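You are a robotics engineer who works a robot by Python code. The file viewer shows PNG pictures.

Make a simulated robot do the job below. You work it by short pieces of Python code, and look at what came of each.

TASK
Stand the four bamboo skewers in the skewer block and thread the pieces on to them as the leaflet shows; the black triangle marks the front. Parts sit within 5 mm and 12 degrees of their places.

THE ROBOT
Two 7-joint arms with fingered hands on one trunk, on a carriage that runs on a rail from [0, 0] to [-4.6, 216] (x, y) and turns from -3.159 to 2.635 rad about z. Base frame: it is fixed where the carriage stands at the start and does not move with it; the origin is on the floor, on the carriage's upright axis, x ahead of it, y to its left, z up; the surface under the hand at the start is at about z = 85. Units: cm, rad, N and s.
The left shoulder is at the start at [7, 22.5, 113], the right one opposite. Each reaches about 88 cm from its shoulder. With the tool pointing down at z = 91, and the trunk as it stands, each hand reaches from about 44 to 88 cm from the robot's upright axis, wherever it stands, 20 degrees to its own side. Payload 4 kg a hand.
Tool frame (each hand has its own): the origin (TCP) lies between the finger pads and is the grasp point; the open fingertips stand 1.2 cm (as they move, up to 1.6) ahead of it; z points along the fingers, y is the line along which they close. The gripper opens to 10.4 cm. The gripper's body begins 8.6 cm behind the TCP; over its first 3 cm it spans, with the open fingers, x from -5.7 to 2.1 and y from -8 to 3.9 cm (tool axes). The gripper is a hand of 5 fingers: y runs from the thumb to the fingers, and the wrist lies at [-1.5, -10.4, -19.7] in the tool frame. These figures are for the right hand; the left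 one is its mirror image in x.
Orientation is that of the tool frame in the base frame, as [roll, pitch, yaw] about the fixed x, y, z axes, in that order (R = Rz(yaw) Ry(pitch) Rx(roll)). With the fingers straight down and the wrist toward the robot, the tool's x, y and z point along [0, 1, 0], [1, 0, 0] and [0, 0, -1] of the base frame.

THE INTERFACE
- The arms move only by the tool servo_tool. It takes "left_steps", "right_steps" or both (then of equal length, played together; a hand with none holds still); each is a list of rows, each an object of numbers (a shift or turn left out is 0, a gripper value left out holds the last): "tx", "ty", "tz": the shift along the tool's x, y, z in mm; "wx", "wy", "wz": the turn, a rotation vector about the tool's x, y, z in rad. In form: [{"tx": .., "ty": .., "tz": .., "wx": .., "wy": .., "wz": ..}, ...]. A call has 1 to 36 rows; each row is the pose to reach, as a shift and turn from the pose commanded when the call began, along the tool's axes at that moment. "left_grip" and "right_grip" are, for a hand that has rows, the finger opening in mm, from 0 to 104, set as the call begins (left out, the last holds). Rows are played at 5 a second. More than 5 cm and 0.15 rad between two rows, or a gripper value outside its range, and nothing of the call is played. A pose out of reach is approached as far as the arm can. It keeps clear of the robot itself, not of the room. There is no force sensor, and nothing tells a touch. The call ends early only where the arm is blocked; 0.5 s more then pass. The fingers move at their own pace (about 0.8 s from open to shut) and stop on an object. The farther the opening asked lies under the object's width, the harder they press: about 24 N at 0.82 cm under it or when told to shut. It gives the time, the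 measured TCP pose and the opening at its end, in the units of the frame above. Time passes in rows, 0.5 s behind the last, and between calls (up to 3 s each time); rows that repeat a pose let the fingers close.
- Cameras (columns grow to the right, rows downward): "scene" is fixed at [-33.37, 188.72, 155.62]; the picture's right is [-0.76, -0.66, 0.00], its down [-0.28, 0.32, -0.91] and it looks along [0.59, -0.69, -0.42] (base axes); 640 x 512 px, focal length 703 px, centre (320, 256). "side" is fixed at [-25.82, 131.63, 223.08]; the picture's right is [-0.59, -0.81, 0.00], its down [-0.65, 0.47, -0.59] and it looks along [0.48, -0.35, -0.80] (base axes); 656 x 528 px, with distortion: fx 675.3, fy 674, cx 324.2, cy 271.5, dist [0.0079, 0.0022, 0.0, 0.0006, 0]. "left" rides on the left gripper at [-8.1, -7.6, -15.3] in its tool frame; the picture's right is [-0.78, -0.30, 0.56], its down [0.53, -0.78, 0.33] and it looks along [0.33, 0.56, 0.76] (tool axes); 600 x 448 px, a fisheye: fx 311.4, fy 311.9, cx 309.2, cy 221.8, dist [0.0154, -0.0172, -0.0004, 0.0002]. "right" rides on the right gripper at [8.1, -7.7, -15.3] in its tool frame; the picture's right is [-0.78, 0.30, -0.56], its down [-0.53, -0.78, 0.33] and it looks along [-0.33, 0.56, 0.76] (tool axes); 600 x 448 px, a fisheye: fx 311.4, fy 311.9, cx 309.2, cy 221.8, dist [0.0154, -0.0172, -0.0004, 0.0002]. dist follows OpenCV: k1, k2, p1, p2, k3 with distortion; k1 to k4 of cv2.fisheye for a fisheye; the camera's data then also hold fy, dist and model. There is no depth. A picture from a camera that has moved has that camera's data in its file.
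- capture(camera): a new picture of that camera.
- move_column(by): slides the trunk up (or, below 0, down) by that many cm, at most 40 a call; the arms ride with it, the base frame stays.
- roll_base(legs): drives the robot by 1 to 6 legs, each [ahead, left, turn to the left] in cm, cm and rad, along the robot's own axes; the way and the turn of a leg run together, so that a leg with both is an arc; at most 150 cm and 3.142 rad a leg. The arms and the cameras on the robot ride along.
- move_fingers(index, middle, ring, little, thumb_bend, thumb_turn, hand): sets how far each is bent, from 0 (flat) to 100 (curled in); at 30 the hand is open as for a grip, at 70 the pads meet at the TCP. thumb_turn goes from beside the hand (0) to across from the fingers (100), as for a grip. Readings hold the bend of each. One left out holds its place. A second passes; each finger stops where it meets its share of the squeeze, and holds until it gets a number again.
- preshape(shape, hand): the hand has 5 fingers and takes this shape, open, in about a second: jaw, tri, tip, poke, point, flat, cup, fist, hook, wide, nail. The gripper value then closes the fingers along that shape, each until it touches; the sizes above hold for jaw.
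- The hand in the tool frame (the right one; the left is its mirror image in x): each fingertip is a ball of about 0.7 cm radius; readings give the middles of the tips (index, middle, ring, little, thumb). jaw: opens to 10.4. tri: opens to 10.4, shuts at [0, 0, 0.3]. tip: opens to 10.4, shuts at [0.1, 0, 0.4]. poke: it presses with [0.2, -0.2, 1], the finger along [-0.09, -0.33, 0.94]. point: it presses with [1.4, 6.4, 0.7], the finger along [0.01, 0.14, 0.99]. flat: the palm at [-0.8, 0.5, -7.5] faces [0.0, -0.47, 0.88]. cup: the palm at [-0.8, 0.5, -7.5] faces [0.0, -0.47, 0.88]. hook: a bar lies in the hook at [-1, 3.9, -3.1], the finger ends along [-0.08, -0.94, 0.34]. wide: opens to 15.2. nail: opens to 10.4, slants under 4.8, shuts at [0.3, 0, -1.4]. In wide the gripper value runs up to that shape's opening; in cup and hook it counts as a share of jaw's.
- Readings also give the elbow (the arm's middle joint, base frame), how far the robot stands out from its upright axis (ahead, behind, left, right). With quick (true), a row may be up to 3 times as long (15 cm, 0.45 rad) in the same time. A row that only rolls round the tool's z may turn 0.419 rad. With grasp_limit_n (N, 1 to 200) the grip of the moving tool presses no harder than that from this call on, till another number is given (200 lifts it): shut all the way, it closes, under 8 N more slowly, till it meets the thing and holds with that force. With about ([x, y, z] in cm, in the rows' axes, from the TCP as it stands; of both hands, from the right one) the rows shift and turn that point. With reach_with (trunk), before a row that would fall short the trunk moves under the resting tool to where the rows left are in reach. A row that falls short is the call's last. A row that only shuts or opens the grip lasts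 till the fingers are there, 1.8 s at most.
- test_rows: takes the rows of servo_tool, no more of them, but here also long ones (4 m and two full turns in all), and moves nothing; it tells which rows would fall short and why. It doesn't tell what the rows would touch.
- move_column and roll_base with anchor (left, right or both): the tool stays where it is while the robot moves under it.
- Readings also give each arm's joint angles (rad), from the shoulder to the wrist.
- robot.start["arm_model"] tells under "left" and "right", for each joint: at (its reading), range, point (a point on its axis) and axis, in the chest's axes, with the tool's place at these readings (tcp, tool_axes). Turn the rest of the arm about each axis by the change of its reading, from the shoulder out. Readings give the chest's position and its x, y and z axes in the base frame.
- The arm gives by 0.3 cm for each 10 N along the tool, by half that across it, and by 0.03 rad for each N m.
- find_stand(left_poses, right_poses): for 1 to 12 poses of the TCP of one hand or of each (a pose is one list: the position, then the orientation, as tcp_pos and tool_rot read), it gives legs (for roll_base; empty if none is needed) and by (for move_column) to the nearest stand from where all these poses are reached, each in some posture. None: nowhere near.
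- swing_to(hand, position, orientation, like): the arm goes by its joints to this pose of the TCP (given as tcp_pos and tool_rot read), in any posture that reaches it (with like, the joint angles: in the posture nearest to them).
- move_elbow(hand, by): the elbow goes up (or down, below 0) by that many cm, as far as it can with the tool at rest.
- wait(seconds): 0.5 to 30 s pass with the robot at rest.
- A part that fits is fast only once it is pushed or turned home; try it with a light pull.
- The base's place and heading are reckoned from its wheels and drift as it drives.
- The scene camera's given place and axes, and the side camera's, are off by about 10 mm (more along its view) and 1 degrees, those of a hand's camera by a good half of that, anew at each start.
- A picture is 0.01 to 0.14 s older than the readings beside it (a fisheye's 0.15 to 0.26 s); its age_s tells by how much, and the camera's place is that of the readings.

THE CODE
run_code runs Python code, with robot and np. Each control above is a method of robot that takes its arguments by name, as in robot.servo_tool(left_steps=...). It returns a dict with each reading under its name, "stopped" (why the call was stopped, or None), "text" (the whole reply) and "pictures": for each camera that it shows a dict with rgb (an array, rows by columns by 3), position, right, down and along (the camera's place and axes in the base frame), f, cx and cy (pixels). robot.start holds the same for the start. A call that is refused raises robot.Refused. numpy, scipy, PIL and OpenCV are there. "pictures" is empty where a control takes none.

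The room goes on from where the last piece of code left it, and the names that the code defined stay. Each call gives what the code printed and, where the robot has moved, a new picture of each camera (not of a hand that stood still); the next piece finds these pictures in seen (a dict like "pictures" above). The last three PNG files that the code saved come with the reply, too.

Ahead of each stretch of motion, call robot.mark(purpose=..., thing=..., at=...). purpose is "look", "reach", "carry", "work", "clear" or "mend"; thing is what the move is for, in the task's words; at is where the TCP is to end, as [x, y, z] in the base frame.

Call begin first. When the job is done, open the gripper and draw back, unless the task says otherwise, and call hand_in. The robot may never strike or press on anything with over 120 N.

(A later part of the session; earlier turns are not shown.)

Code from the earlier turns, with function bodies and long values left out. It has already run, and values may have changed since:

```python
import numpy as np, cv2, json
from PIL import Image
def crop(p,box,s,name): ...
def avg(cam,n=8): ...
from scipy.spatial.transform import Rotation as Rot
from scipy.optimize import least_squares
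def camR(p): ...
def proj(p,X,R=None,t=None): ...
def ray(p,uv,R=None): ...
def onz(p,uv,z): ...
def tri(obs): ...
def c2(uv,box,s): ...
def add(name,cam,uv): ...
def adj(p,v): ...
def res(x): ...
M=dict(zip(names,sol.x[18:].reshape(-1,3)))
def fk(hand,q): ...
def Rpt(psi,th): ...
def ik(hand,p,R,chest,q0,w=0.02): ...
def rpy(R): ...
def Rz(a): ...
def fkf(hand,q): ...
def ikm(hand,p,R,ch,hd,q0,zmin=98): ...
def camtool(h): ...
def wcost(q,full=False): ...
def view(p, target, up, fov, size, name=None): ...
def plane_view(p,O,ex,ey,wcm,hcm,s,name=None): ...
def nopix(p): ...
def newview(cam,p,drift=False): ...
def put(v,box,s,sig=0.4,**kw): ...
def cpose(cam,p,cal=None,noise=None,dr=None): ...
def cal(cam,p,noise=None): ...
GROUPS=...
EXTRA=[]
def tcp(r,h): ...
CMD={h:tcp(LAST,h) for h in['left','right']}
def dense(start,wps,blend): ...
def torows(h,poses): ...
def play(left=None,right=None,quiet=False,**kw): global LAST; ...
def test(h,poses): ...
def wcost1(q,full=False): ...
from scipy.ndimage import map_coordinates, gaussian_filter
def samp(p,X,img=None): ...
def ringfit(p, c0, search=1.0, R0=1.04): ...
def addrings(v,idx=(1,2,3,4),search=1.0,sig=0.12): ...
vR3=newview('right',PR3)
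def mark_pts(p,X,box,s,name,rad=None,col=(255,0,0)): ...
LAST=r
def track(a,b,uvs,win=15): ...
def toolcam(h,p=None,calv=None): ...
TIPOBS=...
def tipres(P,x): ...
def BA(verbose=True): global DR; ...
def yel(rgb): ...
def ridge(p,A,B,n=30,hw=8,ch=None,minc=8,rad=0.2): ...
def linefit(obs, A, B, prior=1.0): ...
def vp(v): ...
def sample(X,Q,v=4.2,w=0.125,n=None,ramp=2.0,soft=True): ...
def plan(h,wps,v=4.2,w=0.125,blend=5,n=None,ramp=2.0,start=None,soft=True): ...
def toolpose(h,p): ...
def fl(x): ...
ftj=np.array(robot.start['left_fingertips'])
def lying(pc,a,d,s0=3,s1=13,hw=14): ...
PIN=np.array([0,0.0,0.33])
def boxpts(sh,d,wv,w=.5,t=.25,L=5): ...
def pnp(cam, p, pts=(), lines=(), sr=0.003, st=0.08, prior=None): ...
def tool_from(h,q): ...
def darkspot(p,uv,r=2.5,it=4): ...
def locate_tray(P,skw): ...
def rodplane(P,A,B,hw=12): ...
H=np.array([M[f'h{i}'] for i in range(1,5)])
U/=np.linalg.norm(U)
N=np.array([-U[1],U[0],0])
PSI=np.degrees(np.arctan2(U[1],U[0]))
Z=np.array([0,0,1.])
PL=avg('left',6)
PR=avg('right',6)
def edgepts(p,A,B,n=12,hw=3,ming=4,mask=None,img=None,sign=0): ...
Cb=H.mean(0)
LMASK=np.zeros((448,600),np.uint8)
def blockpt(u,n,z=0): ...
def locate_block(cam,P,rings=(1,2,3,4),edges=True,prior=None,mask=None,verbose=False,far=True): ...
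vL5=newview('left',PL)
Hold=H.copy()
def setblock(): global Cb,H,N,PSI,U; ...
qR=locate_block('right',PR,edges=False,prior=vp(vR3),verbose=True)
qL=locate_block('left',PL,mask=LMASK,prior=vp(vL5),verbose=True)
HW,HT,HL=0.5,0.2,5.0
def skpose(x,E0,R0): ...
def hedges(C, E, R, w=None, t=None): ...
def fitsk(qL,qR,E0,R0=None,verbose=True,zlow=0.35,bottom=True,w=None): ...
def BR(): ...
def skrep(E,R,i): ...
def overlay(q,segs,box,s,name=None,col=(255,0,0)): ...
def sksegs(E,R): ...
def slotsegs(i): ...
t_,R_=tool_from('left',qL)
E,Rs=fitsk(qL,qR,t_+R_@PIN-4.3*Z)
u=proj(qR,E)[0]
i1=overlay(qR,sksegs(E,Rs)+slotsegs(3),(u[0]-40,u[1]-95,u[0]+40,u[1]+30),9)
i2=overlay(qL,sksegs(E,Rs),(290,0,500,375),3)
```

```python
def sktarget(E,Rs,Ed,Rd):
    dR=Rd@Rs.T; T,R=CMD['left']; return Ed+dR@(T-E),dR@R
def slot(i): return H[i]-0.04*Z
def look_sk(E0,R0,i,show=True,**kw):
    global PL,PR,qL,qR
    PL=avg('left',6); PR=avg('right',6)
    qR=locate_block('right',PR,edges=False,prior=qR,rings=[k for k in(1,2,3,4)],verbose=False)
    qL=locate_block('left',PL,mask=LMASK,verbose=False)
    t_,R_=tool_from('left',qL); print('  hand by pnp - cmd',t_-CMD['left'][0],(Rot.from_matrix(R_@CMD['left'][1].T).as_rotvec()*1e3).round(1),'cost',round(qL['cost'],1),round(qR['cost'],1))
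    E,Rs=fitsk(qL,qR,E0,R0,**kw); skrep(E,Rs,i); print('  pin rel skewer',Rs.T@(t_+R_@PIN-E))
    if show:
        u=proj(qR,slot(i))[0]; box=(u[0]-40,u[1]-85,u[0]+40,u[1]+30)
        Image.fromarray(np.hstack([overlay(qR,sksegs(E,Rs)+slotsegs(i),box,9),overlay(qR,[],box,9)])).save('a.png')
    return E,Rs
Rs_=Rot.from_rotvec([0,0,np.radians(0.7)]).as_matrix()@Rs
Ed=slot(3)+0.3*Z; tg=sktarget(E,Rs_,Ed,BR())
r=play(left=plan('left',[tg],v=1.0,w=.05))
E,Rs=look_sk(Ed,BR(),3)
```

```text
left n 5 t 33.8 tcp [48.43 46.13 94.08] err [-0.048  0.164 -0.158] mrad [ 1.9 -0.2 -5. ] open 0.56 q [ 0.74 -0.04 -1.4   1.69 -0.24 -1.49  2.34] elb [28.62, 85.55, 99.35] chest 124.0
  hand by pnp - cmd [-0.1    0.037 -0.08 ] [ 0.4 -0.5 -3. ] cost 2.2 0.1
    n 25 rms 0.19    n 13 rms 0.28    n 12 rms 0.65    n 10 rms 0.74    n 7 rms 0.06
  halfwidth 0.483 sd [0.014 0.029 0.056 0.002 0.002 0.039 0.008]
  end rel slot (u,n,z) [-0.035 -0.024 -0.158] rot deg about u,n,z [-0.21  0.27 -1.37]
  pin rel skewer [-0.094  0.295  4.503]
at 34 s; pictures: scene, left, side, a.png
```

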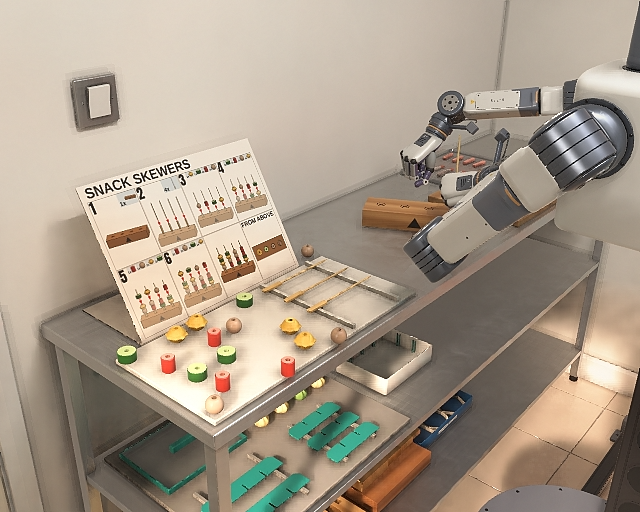

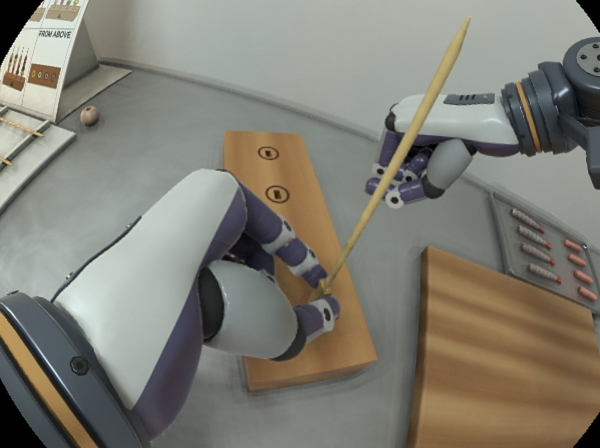

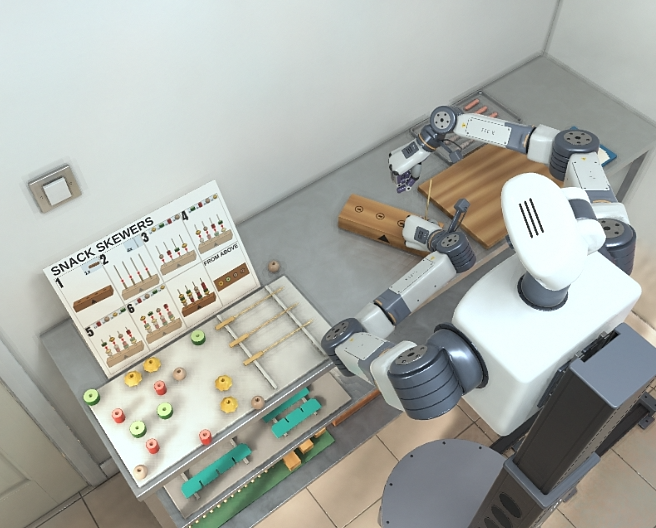

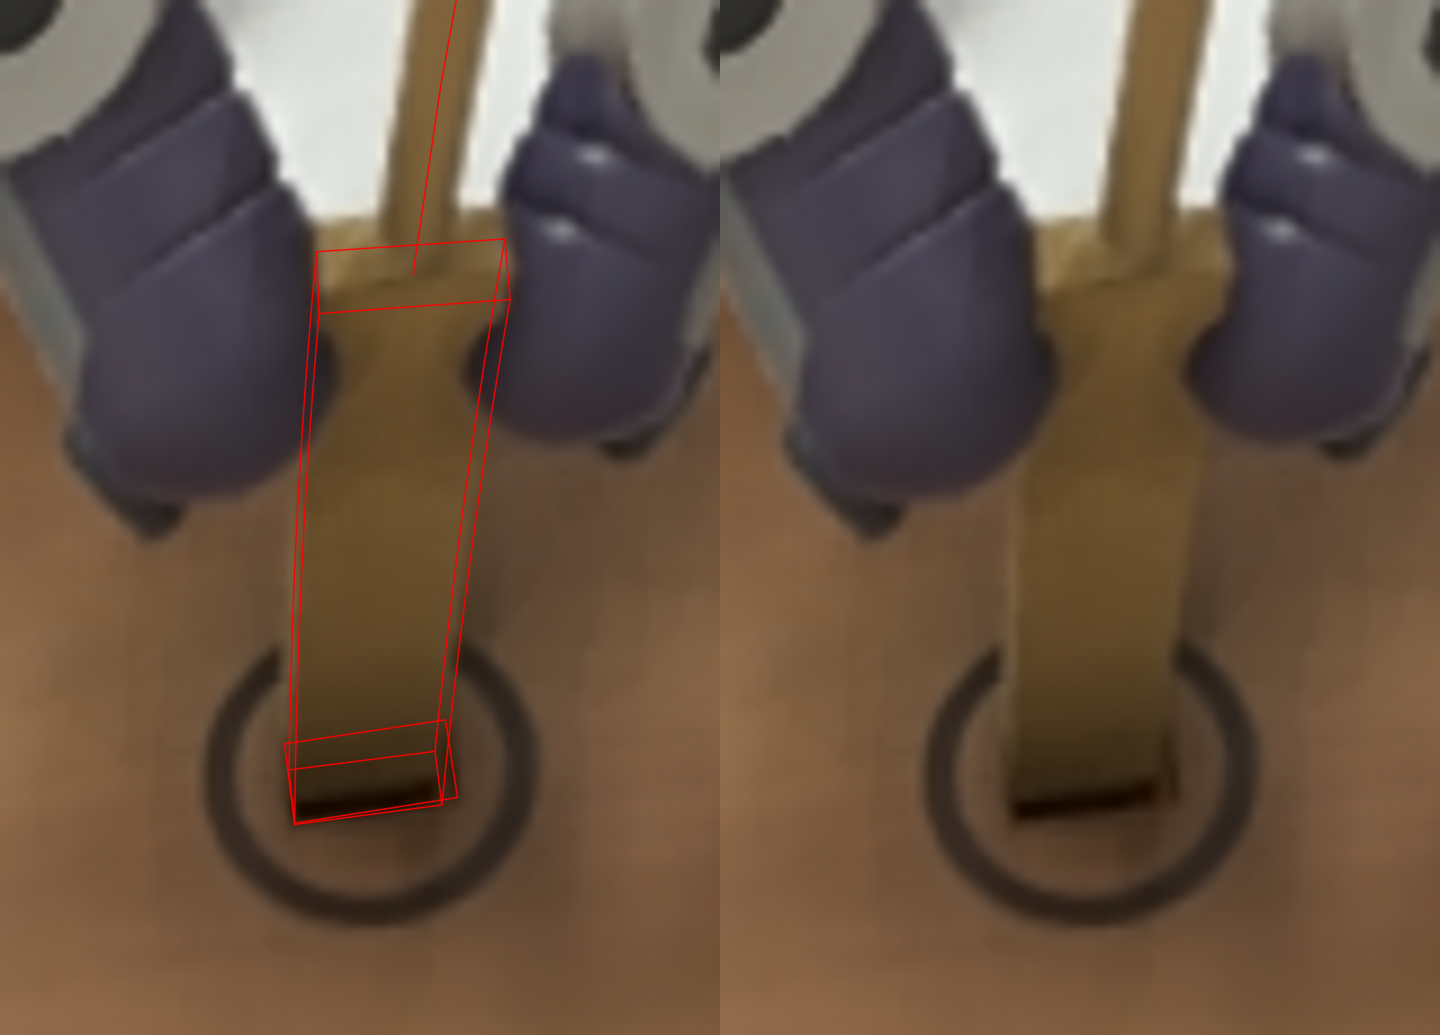

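```python
HW=0.485; HL=4.9
def fitsk(qL,qR,E0,R0=None,verbose=True,zlow=0.5,bottom=True,shoulder=True,hs=((12,6),(4,2.5),(3,2)),zp=.3):
    R0=BR() if R0 is None else R0; x=np.zeros(6)
    for it,(h1,h2) in enumerate(hs):
        E,R=skpose(x,E0,R0); L=[]; d=R[:,2]
        L.append((qL,np.array([0,0,7.]),np.array([0,0,18.]),ridge(qL,E+7*d,E+18*d,hw=h1*1.5)))
        L.append((qR,np.array([0,0,6.]),np.array([0,0,11.]),ridge(qR,E+6*d,E+11*d,n=16,hw=h1)))
        eds,sy=hedges(qR['position'],E,R); yR=yel(qR['rgb']); gR=qR['rgb'].astype(float); hue=100*(gR[...,1]-gR[...,2]-0.5*(gR[...,0]-gR[...,2]))/(gR.mean(2)+15)
        for a_,b_,sx,y in eds:
            a_=np.array(a_); a_[2]=zlow; b_=np.array(b_)
            im=np.dstack([gR/ (gR.mean(2,keepdims=True)+15)*120, gR.mean(2)*.6])
            L.append((qR,a_,b_,edgepts(qR,E+R@a_,E+R@b_,12,h2,2,img=im)))
        if bottom:
            a_,b_=np.array([-.32,sy*HT,0]),np.array([.32,sy*HT,0]); L.append((qR,a_,b_,edgepts(qR,E+R@a_,E+R@b_,7,h2,3)))
        if shoulder:
            a_,b_=np.array([-.4,-sy*HT,HL]),np.array([.4,-sy*HT,HL]); o=[]
            for s0,s1 in((-.42,-.31),(.31,.42)): o+=edgepts(qR,E+R@[s0,-sy*HT,HL],E+R@[s1,-sy*HT,HL],2,h2,10)
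            L.append((qR,a_,b_,o))
        L=[(q,a_,b_,np.array([ray(q,u) for u,_ in o])) for q,a_,b_,o in L if len(o)>1]
        def f(x,rep=False):
            E,R=skpose(x,E0,R0); r=[x[:3]/[.5,.5,zp],x[3:6]/.07]
            for q,a_,b_,D in L:
                n=np.cross(E+R@a_-q['position'],E+R@b_-q['position']); n/=np.linalg.norm(n); e=D@n*311; r.append(e/.25/np.sqrt(max(1,len(D)/4)))
                if rep: print('   n',len(D),'rms',np.sqrt((e**2).mean()).round(2),end='')
            return np.concatenate(r)
        s=least_squares(f,x,loss='soft_l1',x_scale=[.05]*3+[.01]*3); x=s.x
    if verbose: f(x,True); print()
    return skpose(x,E0,R0)
def showsk(E,Rs,i):
    u=proj(qR,slot(i))[0]; box=(u[0]-40,u[1]-85,u[0]+40,u[1]+30)
    Image.fromarray(np.hstack([overlay(qR,sksegs(E,Rs)+slotsegs(i),box,9),overlay(qR,[],box,9)])).save('a.png')
E,Rs=fitsk(qL,qR,slot(3)+.2*Z,BR(),bottom=False); skrep(E,Rs,3); showsk(E,Rs,3)
t_,R_=tool_from('left',qL); print('pin rel skewer',Rs.T@(t_+R_@PIN-E))
```

```text
n 26 rms 0.19   n 13 rms 0.25   n 12 rms 0.72   n 12 rms 0.4   n 4 rms 0.06
  end rel slot (u,n,z) [-0.03  -0.02   0.191] rot deg about u,n,z [-0.2   0.25 -0.22]
pin rel skewer [-0.089  0.294  4.155]
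at 34 s; pictures: a.png
```

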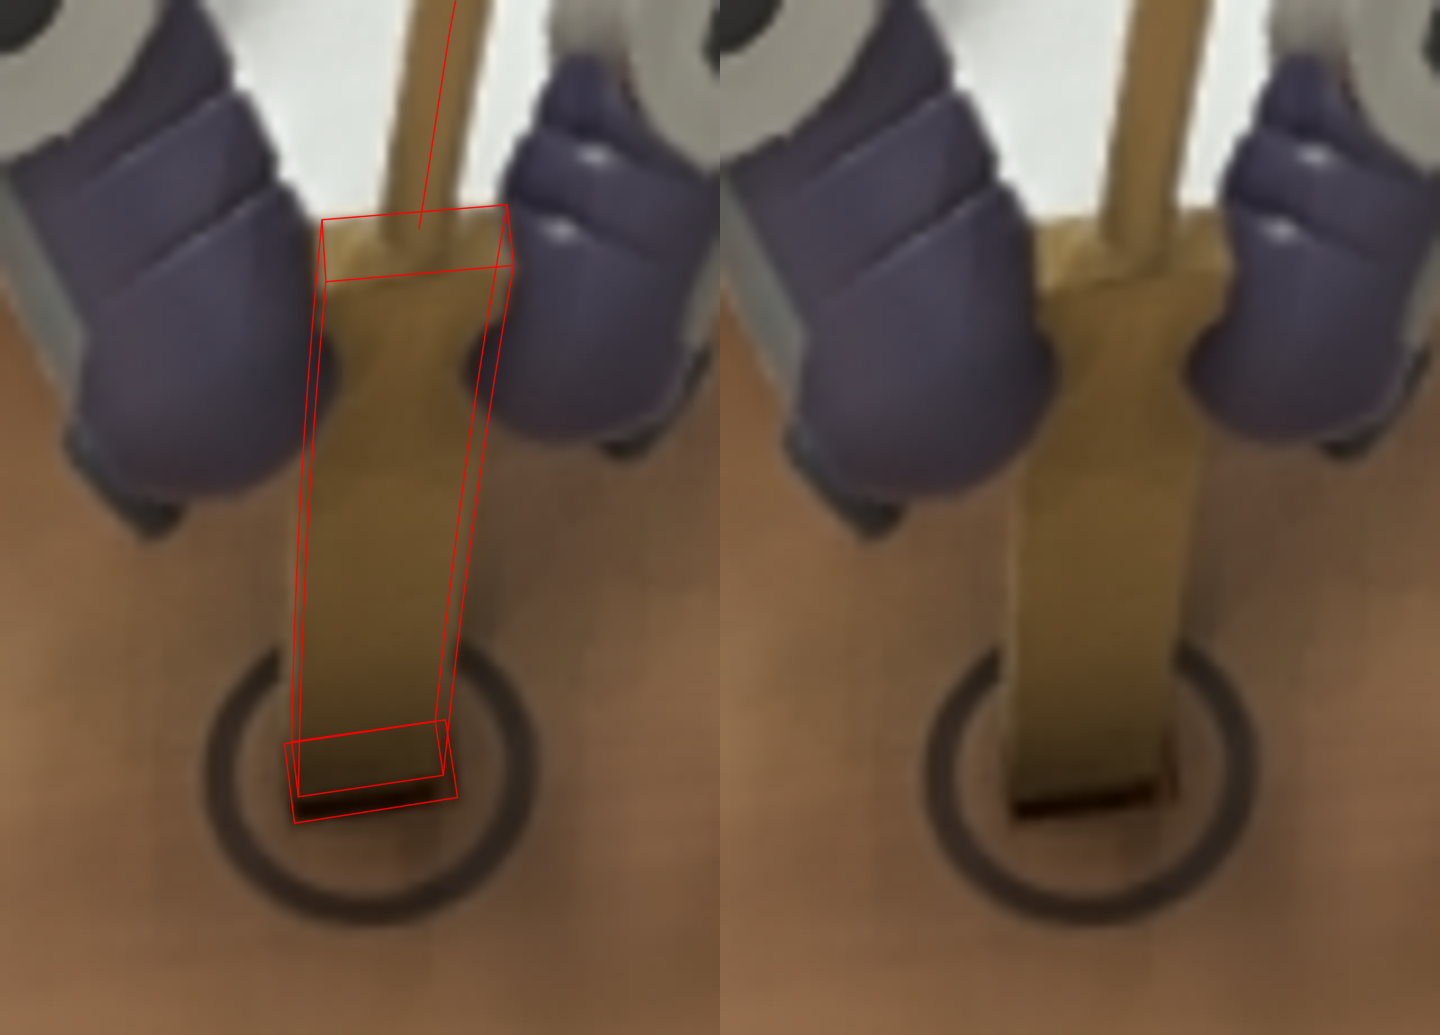

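```python
T,R=CMD['left']; T1=T+0.055*U+0.015*N
r=play(left=[(T1,R),(T1-.15*Z,R),(T1-.35*Z,R),(T1-.55*Z,R),(T1-.7*Z,R),(T1-.72*Z,R)])
E,Rs=look_sk(slot(3)-.5*Z,BR(),3,bottom=False,zlow=1.0); print(r['left_fingertips'])
```

```text
left n 6 t 35.1 tcp [48.51 46.   93.39] err [-0.009 -0.006 -0.128] mrad [ 0.9  1.4 -5.3] open 0.56 q [ 0.84 -0.03 -1.49  1.67 -0.17 -1.49  2.46] elb [30.89, 85.68, 101.35] chest 124.1
  hand by pnp - cmd [ 0.024  0.085 -0.099] [ 0.6  0.6 -3. ] cost 3.0 0.0
   n 25 rms 0.21   n 14 rms 0.29   n 11 rms 0.53   n 12 rms 0.34   n 4 rms 0.08
  end rel slot (u,n,z) [ 0.041 -0.05  -0.447] rot deg about u,n,z [-1.17  1.08  1.91]
  pin rel skewer [-0.021  0.253  4.059]
[[-0.17, 0.93, 0.39], [0.81, -0.23, -5.77], [2.63, -0.47, -6.49], [3.7, -0.6, -6.99], [-0.13, -1.08, 0.24]]
at 35 s; pictures: scene, left, side, a.png
```

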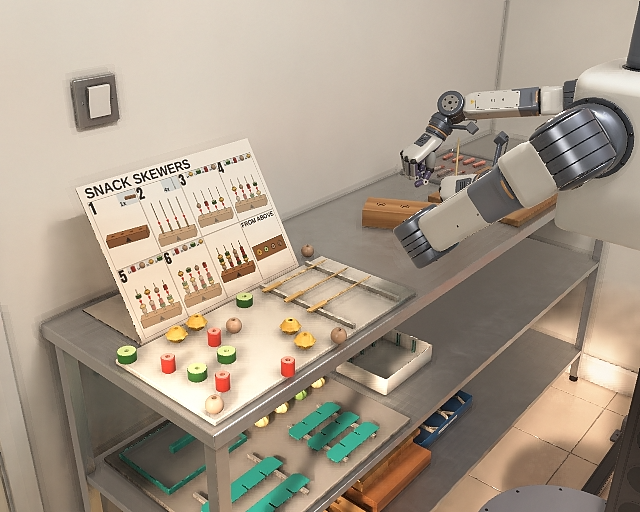

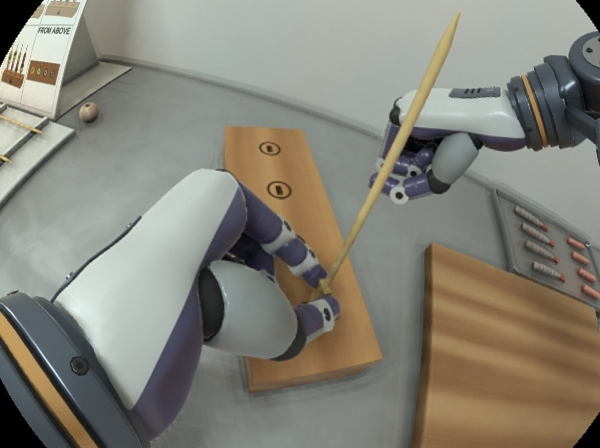

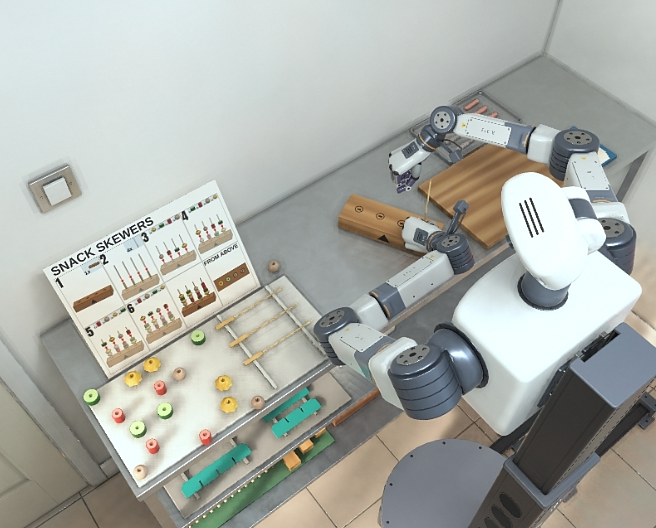

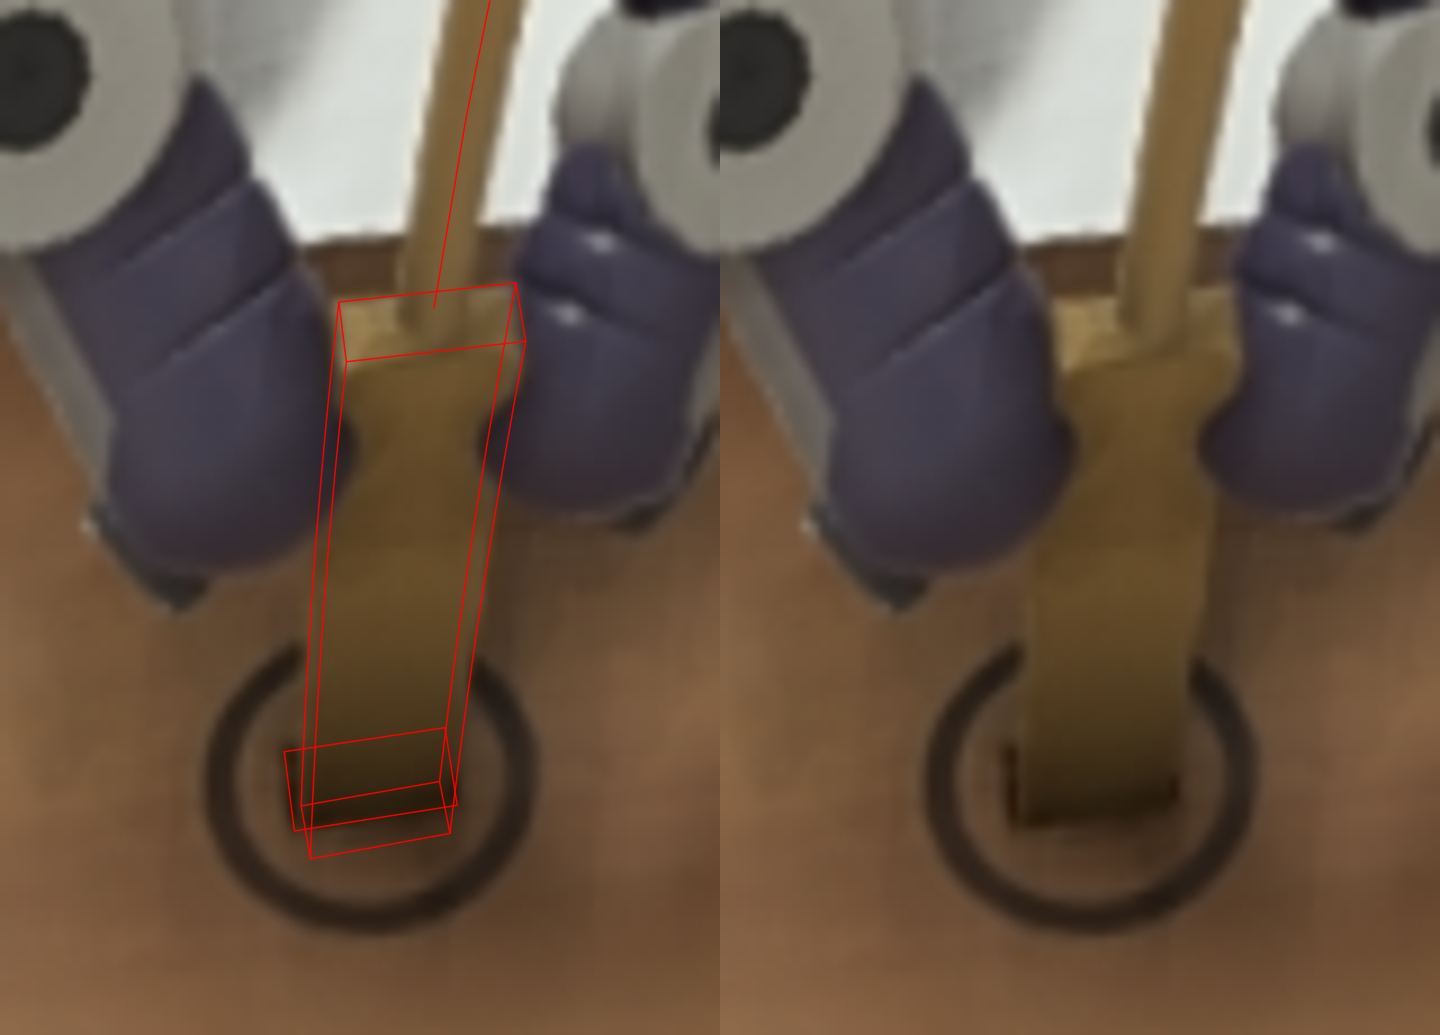

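```python
robot.mark(purpose='work',thing='bamboo skewer',at=fl(slot(3)+1.4*Z))
T,R=CMD['left']; T1=T-0.08*U-0.04*N
r=play(left=plan('left',[(T1-.2*Z,R),(T1-1.5*Z,R)],v=.5,blend=.1))
E,Rs=look_sk(slot(3)-1.9*Z,BR(),3,bottom=False,zlow=2.3); print(r['left_fingertips'])
```

```text
left n 7 t 36.6 tcp [48.35 46.1  91.92] err [-0.119  0.168 -0.098] mrad [ 0.9  1.4 -5.3] open 0.56 q [ 0.81 -0.03 -1.51  1.65 -0.2  -1.47  2.47] elb [30.21, 85.8, 101.18] chest 124.09
  hand by pnp - cmd [-0.194  0.093 -0.083] [ 1.9  2.6 -5. ] cost 3.9 0.0
   n 22 rms 0.2   n 14 rms 0.19   n 12 rms 0.78   n 12 rms 0.65   n 4 rms 0.15
  end rel slot (u,n,z) [-0.001 -0.151 -1.972] rot deg about u,n,z [-2.2  -0.71  2.77]
  pin rel skewer [-0.108  0.36   4.112]
[[-0.17, 0.93, 0.39], [0.81, -0.23, -5.77], [2.63, -0.47, -6.49], [3.7, -0.6, -6.99], [-0.13, -1.08, 0.24]]
at 37 s; pictures: scene, left, side, a.png
```

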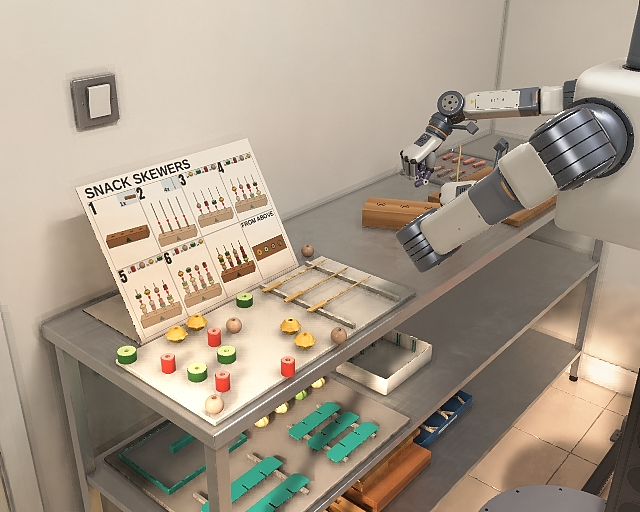

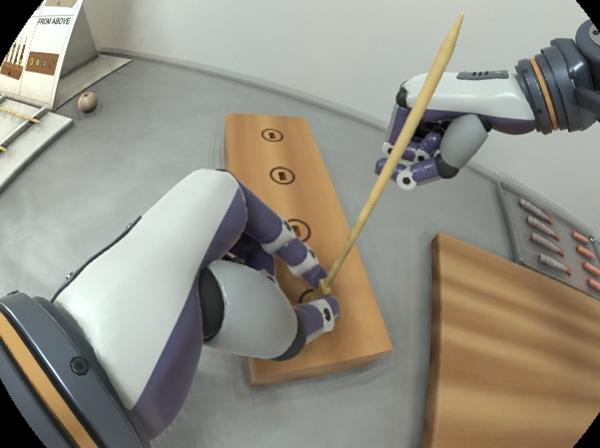

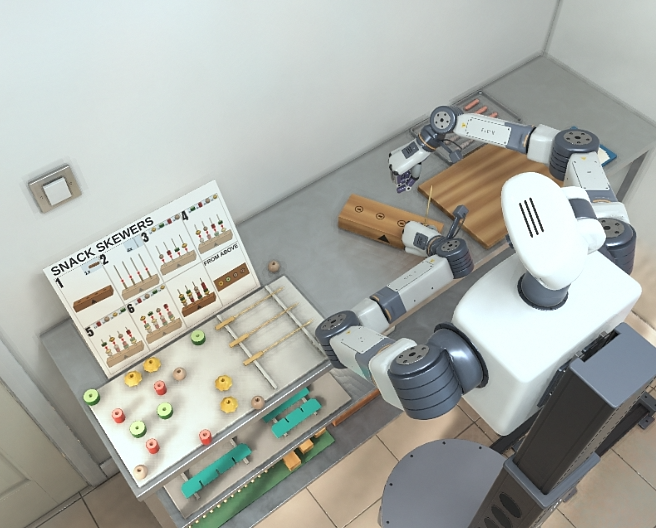

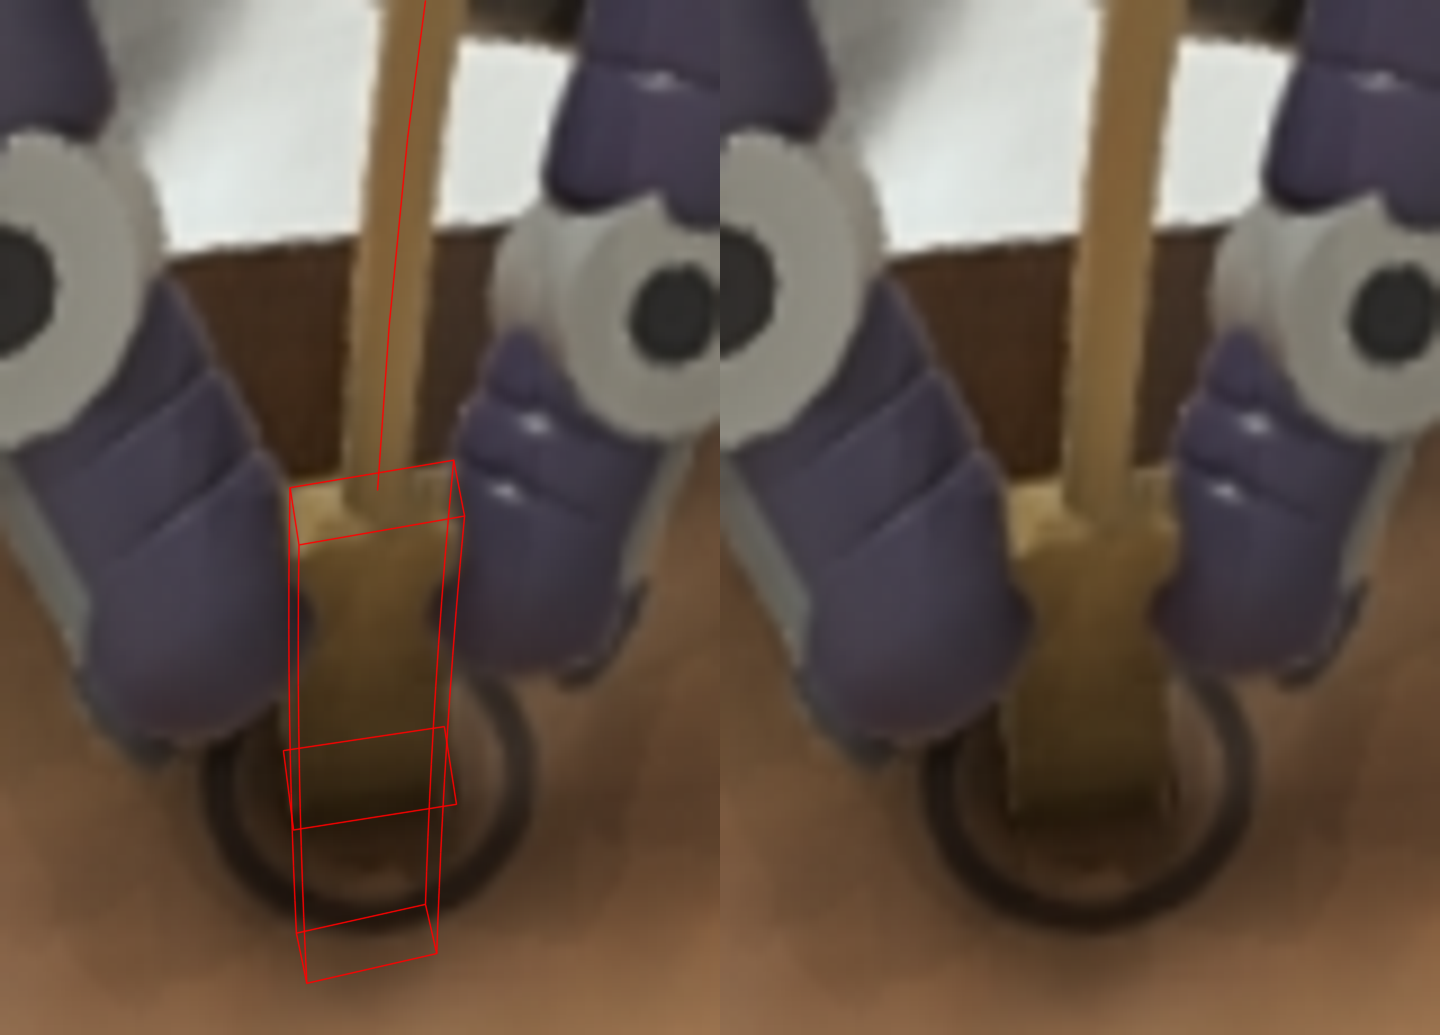

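```python
T,R=CMD['left']; T1=T+0.07*U-0.12*N
r=play(left=plan('left',[(T1-.2*Z,R),(T1-1.15*Z,R)],v=.5,blend=.1))
E,Rs=look_sk(slot(3)-3.0*Z,BR(),3,bottom=False,zlow=2.8); print(r['left_fingertips'])
```

```text
left n 6 t 38.1 tcp [48.59 46.04 91.06] err [0.002 0.179 0.192] mrad [-0.7 -3.5 -4.5] open 0.41 q [ 0.82 -0.03 -1.52  1.63 -0.2  -1.44  2.5 ] elb [30.04, 85.83, 100.65] chest 123.97
  hand by pnp - cmd [-0.118  0.039  0.162] [-1.2 -1.8 -3.8] cost 7.4 0.2
   n 23 rms 0.25   n 11 rms 0.49   n 12 rms 0.04   n 12 rms 0.09   n 2 rms 0.07
  end rel slot (u,n,z) [ 0.06  -0.13  -2.787] rot deg about u,n,z [  1.05  -0.14 -18.87]
  pin rel skewer [-0.217  0.3    3.999]
[[-0.17, 0.93, 0.39], [0.81, -0.23, -5.77], [2.63, -0.47, -6.49], [3.7, -0.6, -6.99], [-0.13, -1.08, 0.24]]
at 38 s; pictures: scene, left, side, a.png
```

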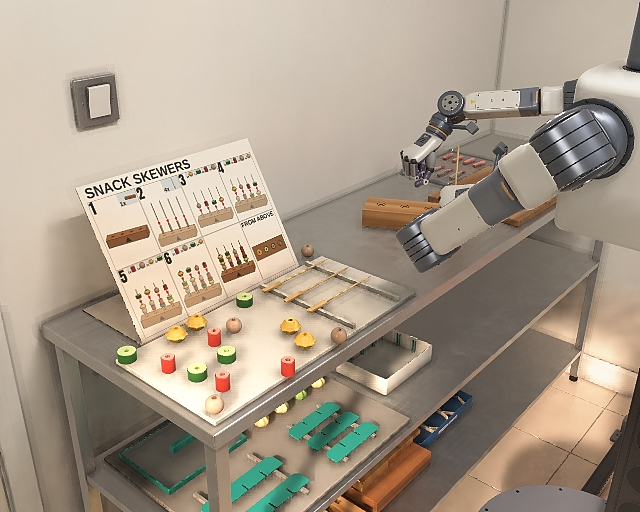

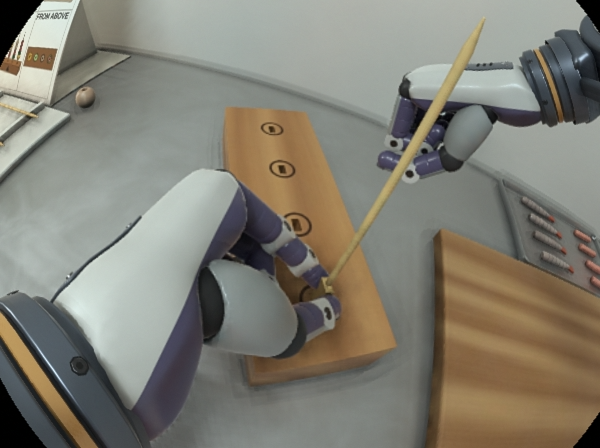

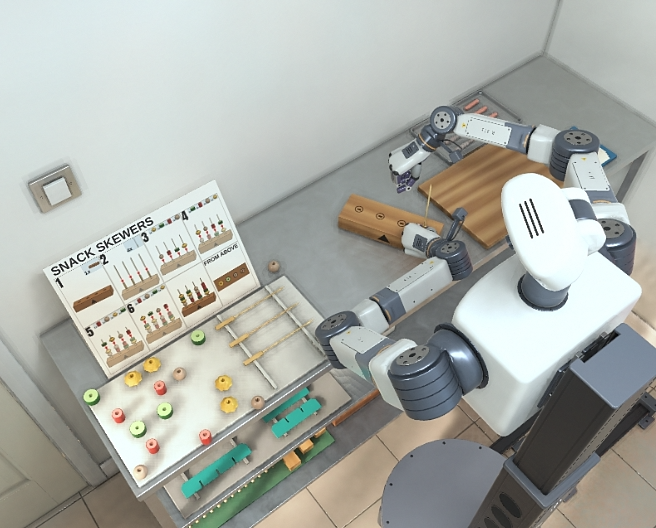

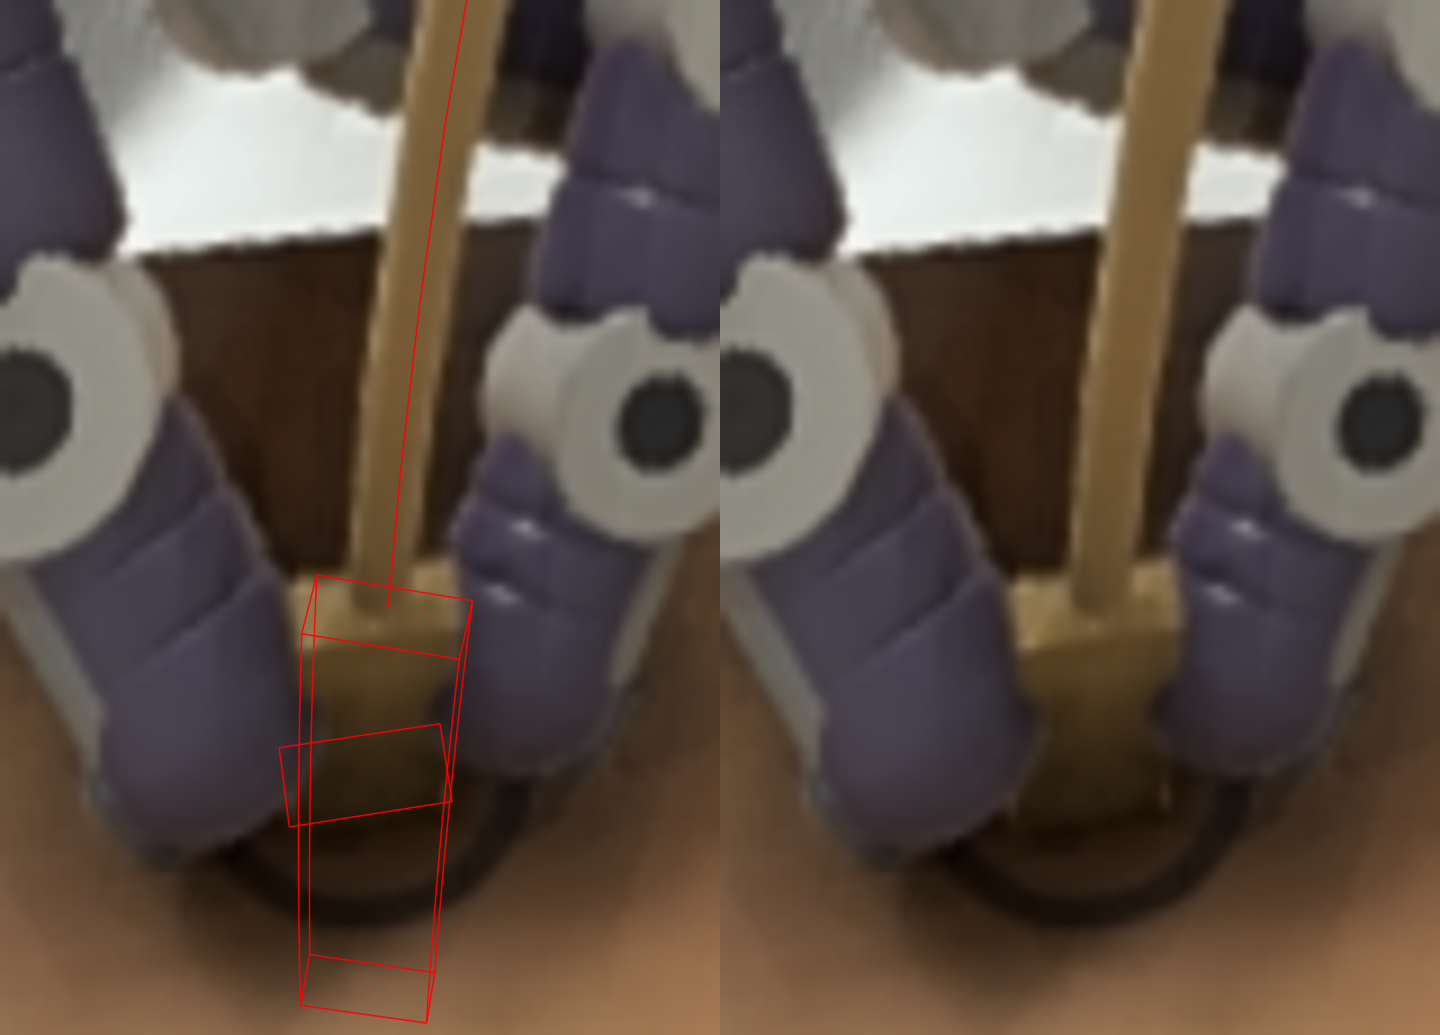

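```python
PRa=PR; T,R=CMD['left']
r=play(left=plan('left',[(T+0.55*Z,R)],v=.4))
E,Rs=look_sk(slot(3)-2.7*Z,BR(),3,bottom=False,zlow=2.8); print(r['left_fingertips'])
u=proj(qR,slot(3))[0]; box=(int(u[0]-40),int(u[1]-85),int(u[0]+40),int(u[1]+30))
Image.fromarray(np.hstack([overlay(dict(qR,rgb=PRa['rgb']),slotsegs(3),box,9),overlay(qR,slotsegs(3),box,9)])).save('a.png')
```

```text
left n 5 t 39.4 tcp [48.39 45.96 91.4 ] err [-0.198  0.099 -0.018] mrad [ 2.1  1.4 -4.6] open 0.45 q [ 0.82 -0.03 -1.52  1.63 -0.2  -1.46  2.48] elb [30.57, 85.52, 100.89] chest 123.96
  hand by pnp - cmd [-0.118  0.062 -0.031] [ 0.2  2.7 -5.1] cost 3.8 0.1
   n 22 rms 0.19   n 11 rms 0.36   n 12 rms 0.35   n 12 rms 0.35   n 4 rms 0.19
  end rel slot (u,n,z) [ 0.059 -0.088 -2.473] rot deg about u,n,z [ 0.16 -0.74 -1.8 ]
  pin rel skewer [-0.075  0.271  4.047]
[[-0.17, 0.93, 0.39], [0.81, -0.23, -5.77], [2.63, -0.47, -6.49], [3.7, -0.6, -6.99], [0.05, -1.17, 0.37]]
at 39 s; pictures: scene, left, side, a.png
```

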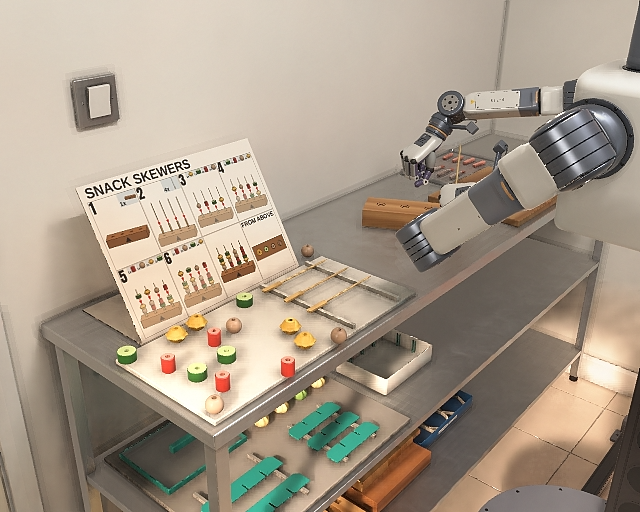

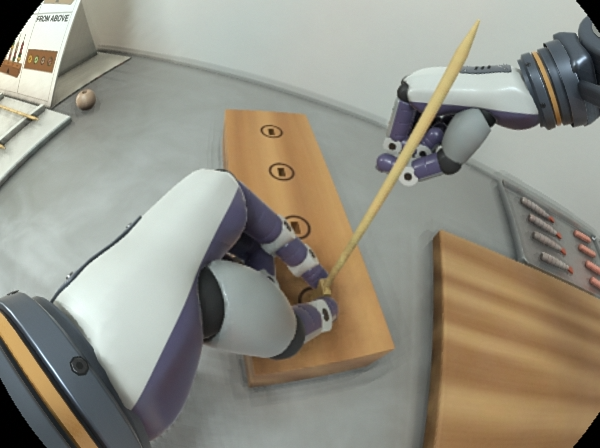

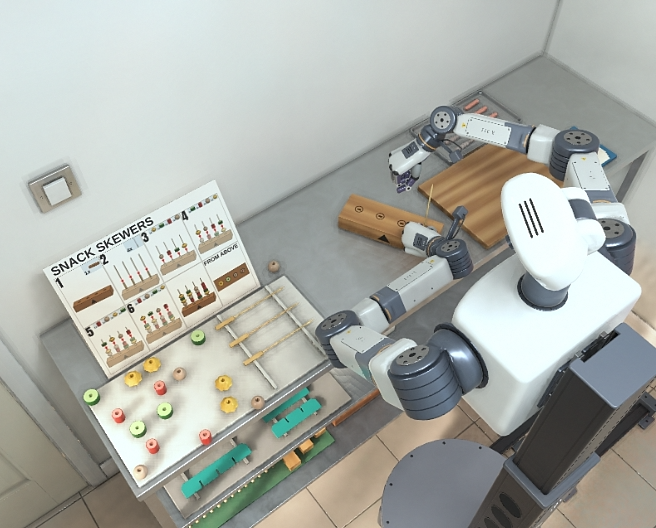

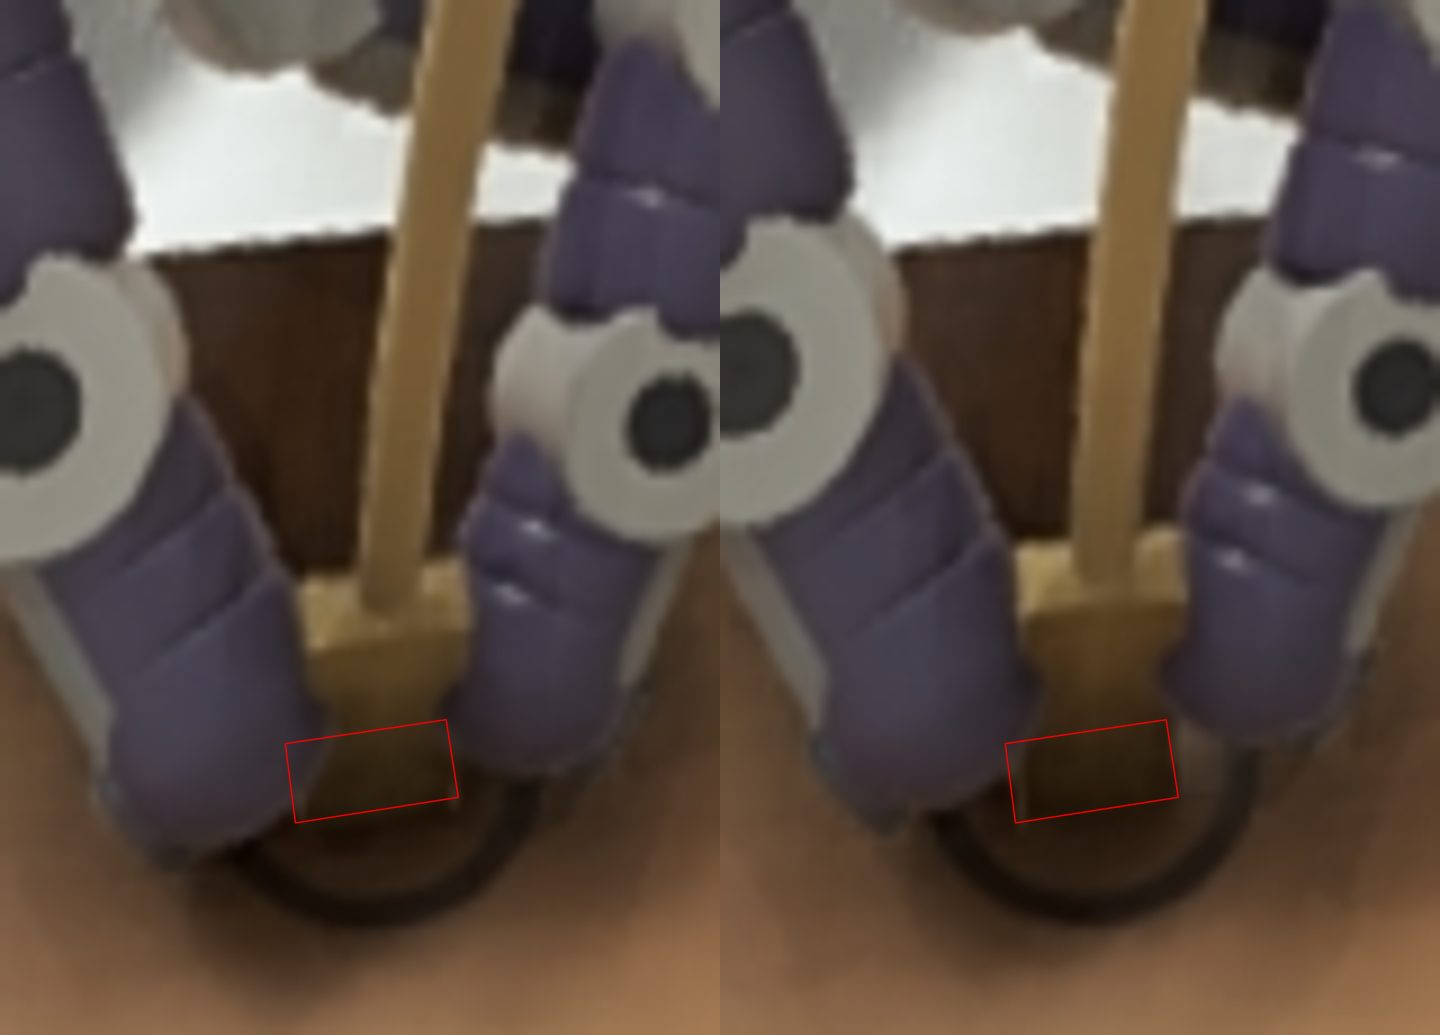

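```python
T,R=CMD['left']
r=play(left=plan('left',[(T-0.42*Z,R)],v=.4))
robot.mark(purpose='clear',thing='bamboo skewer',at=fl(CMD['left'][0]+6*N+4*Z))
r=play(left=[CMD['left']]*2,left_grip=26)
E,Rs=look_sk(slot(3)-2.8*Z,BR(),3,bottom=False,zlow=2.9); print(r['left_fingertips'])
u=proj(qL,slot(3))[0]; overlay(qL,sksegs(E,Rs)+slotsegs(3),(u[0]-50,u[1]-60,u[0]+60,u[1]+40),9,'b.png');
```

```text
left n 5 t 40.6 tcp [48.65 45.94 91.16] err [0.062 0.079 0.162] mrad [ 0.1  0.8 -6.3] open 0.5 q [ 0.81 -0.03 -1.52  1.62 -0.2  -1.45  2.49] elb [30.05, 85.65, 100.5] chest 123.97
left n 2 t 42.2 tcp [48.5  45.88 90.94] err [-0.088  0.019 -0.058] mrad [ 0.9  1.4 -4.3] open 2.86 q [ 0.81 -0.04 -1.52  1.62 -0.2  -1.45  2.49] elb [30.05, 85.65, 100.5] chest 123.96
  hand by pnp - cmd [-0.085 -0.042 -0.025] [ 0.8  0.1 -4. ] cost 4.5 0.0
code35:5: RuntimeWarning: invalid value encountered in divide
  ts=np.linspace(0,1,n); X=A+ts[:,None]*(B-A); uv=proj(p,X); d=proj(p,X+0.01*(B-A))-uv; d/=np.linalg.norm(d,axis=1)[:,None]; nn=np.c_[-d[:,1],d[:,0]]
   n 23 rms 0.24   n 10 rms 0.26   n 4 rms 0.05
  end rel slot (u,n,z) [ 0.068 -0.063 -2.607] rot deg about u,n,z [ 1.49 -0.34  0.66]
  pin rel skewer [-0.124  0.229  3.762]
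[[-0.04, 2.05, 0.41], [0.85, -0.45, -4.82], [2.47, -0.72, -5.75], [3.77, -0.78, -6.27], [0.02, -2.04, 0.28]]
at 42 s; pictures: scene, left, side, a.png, b.png
```

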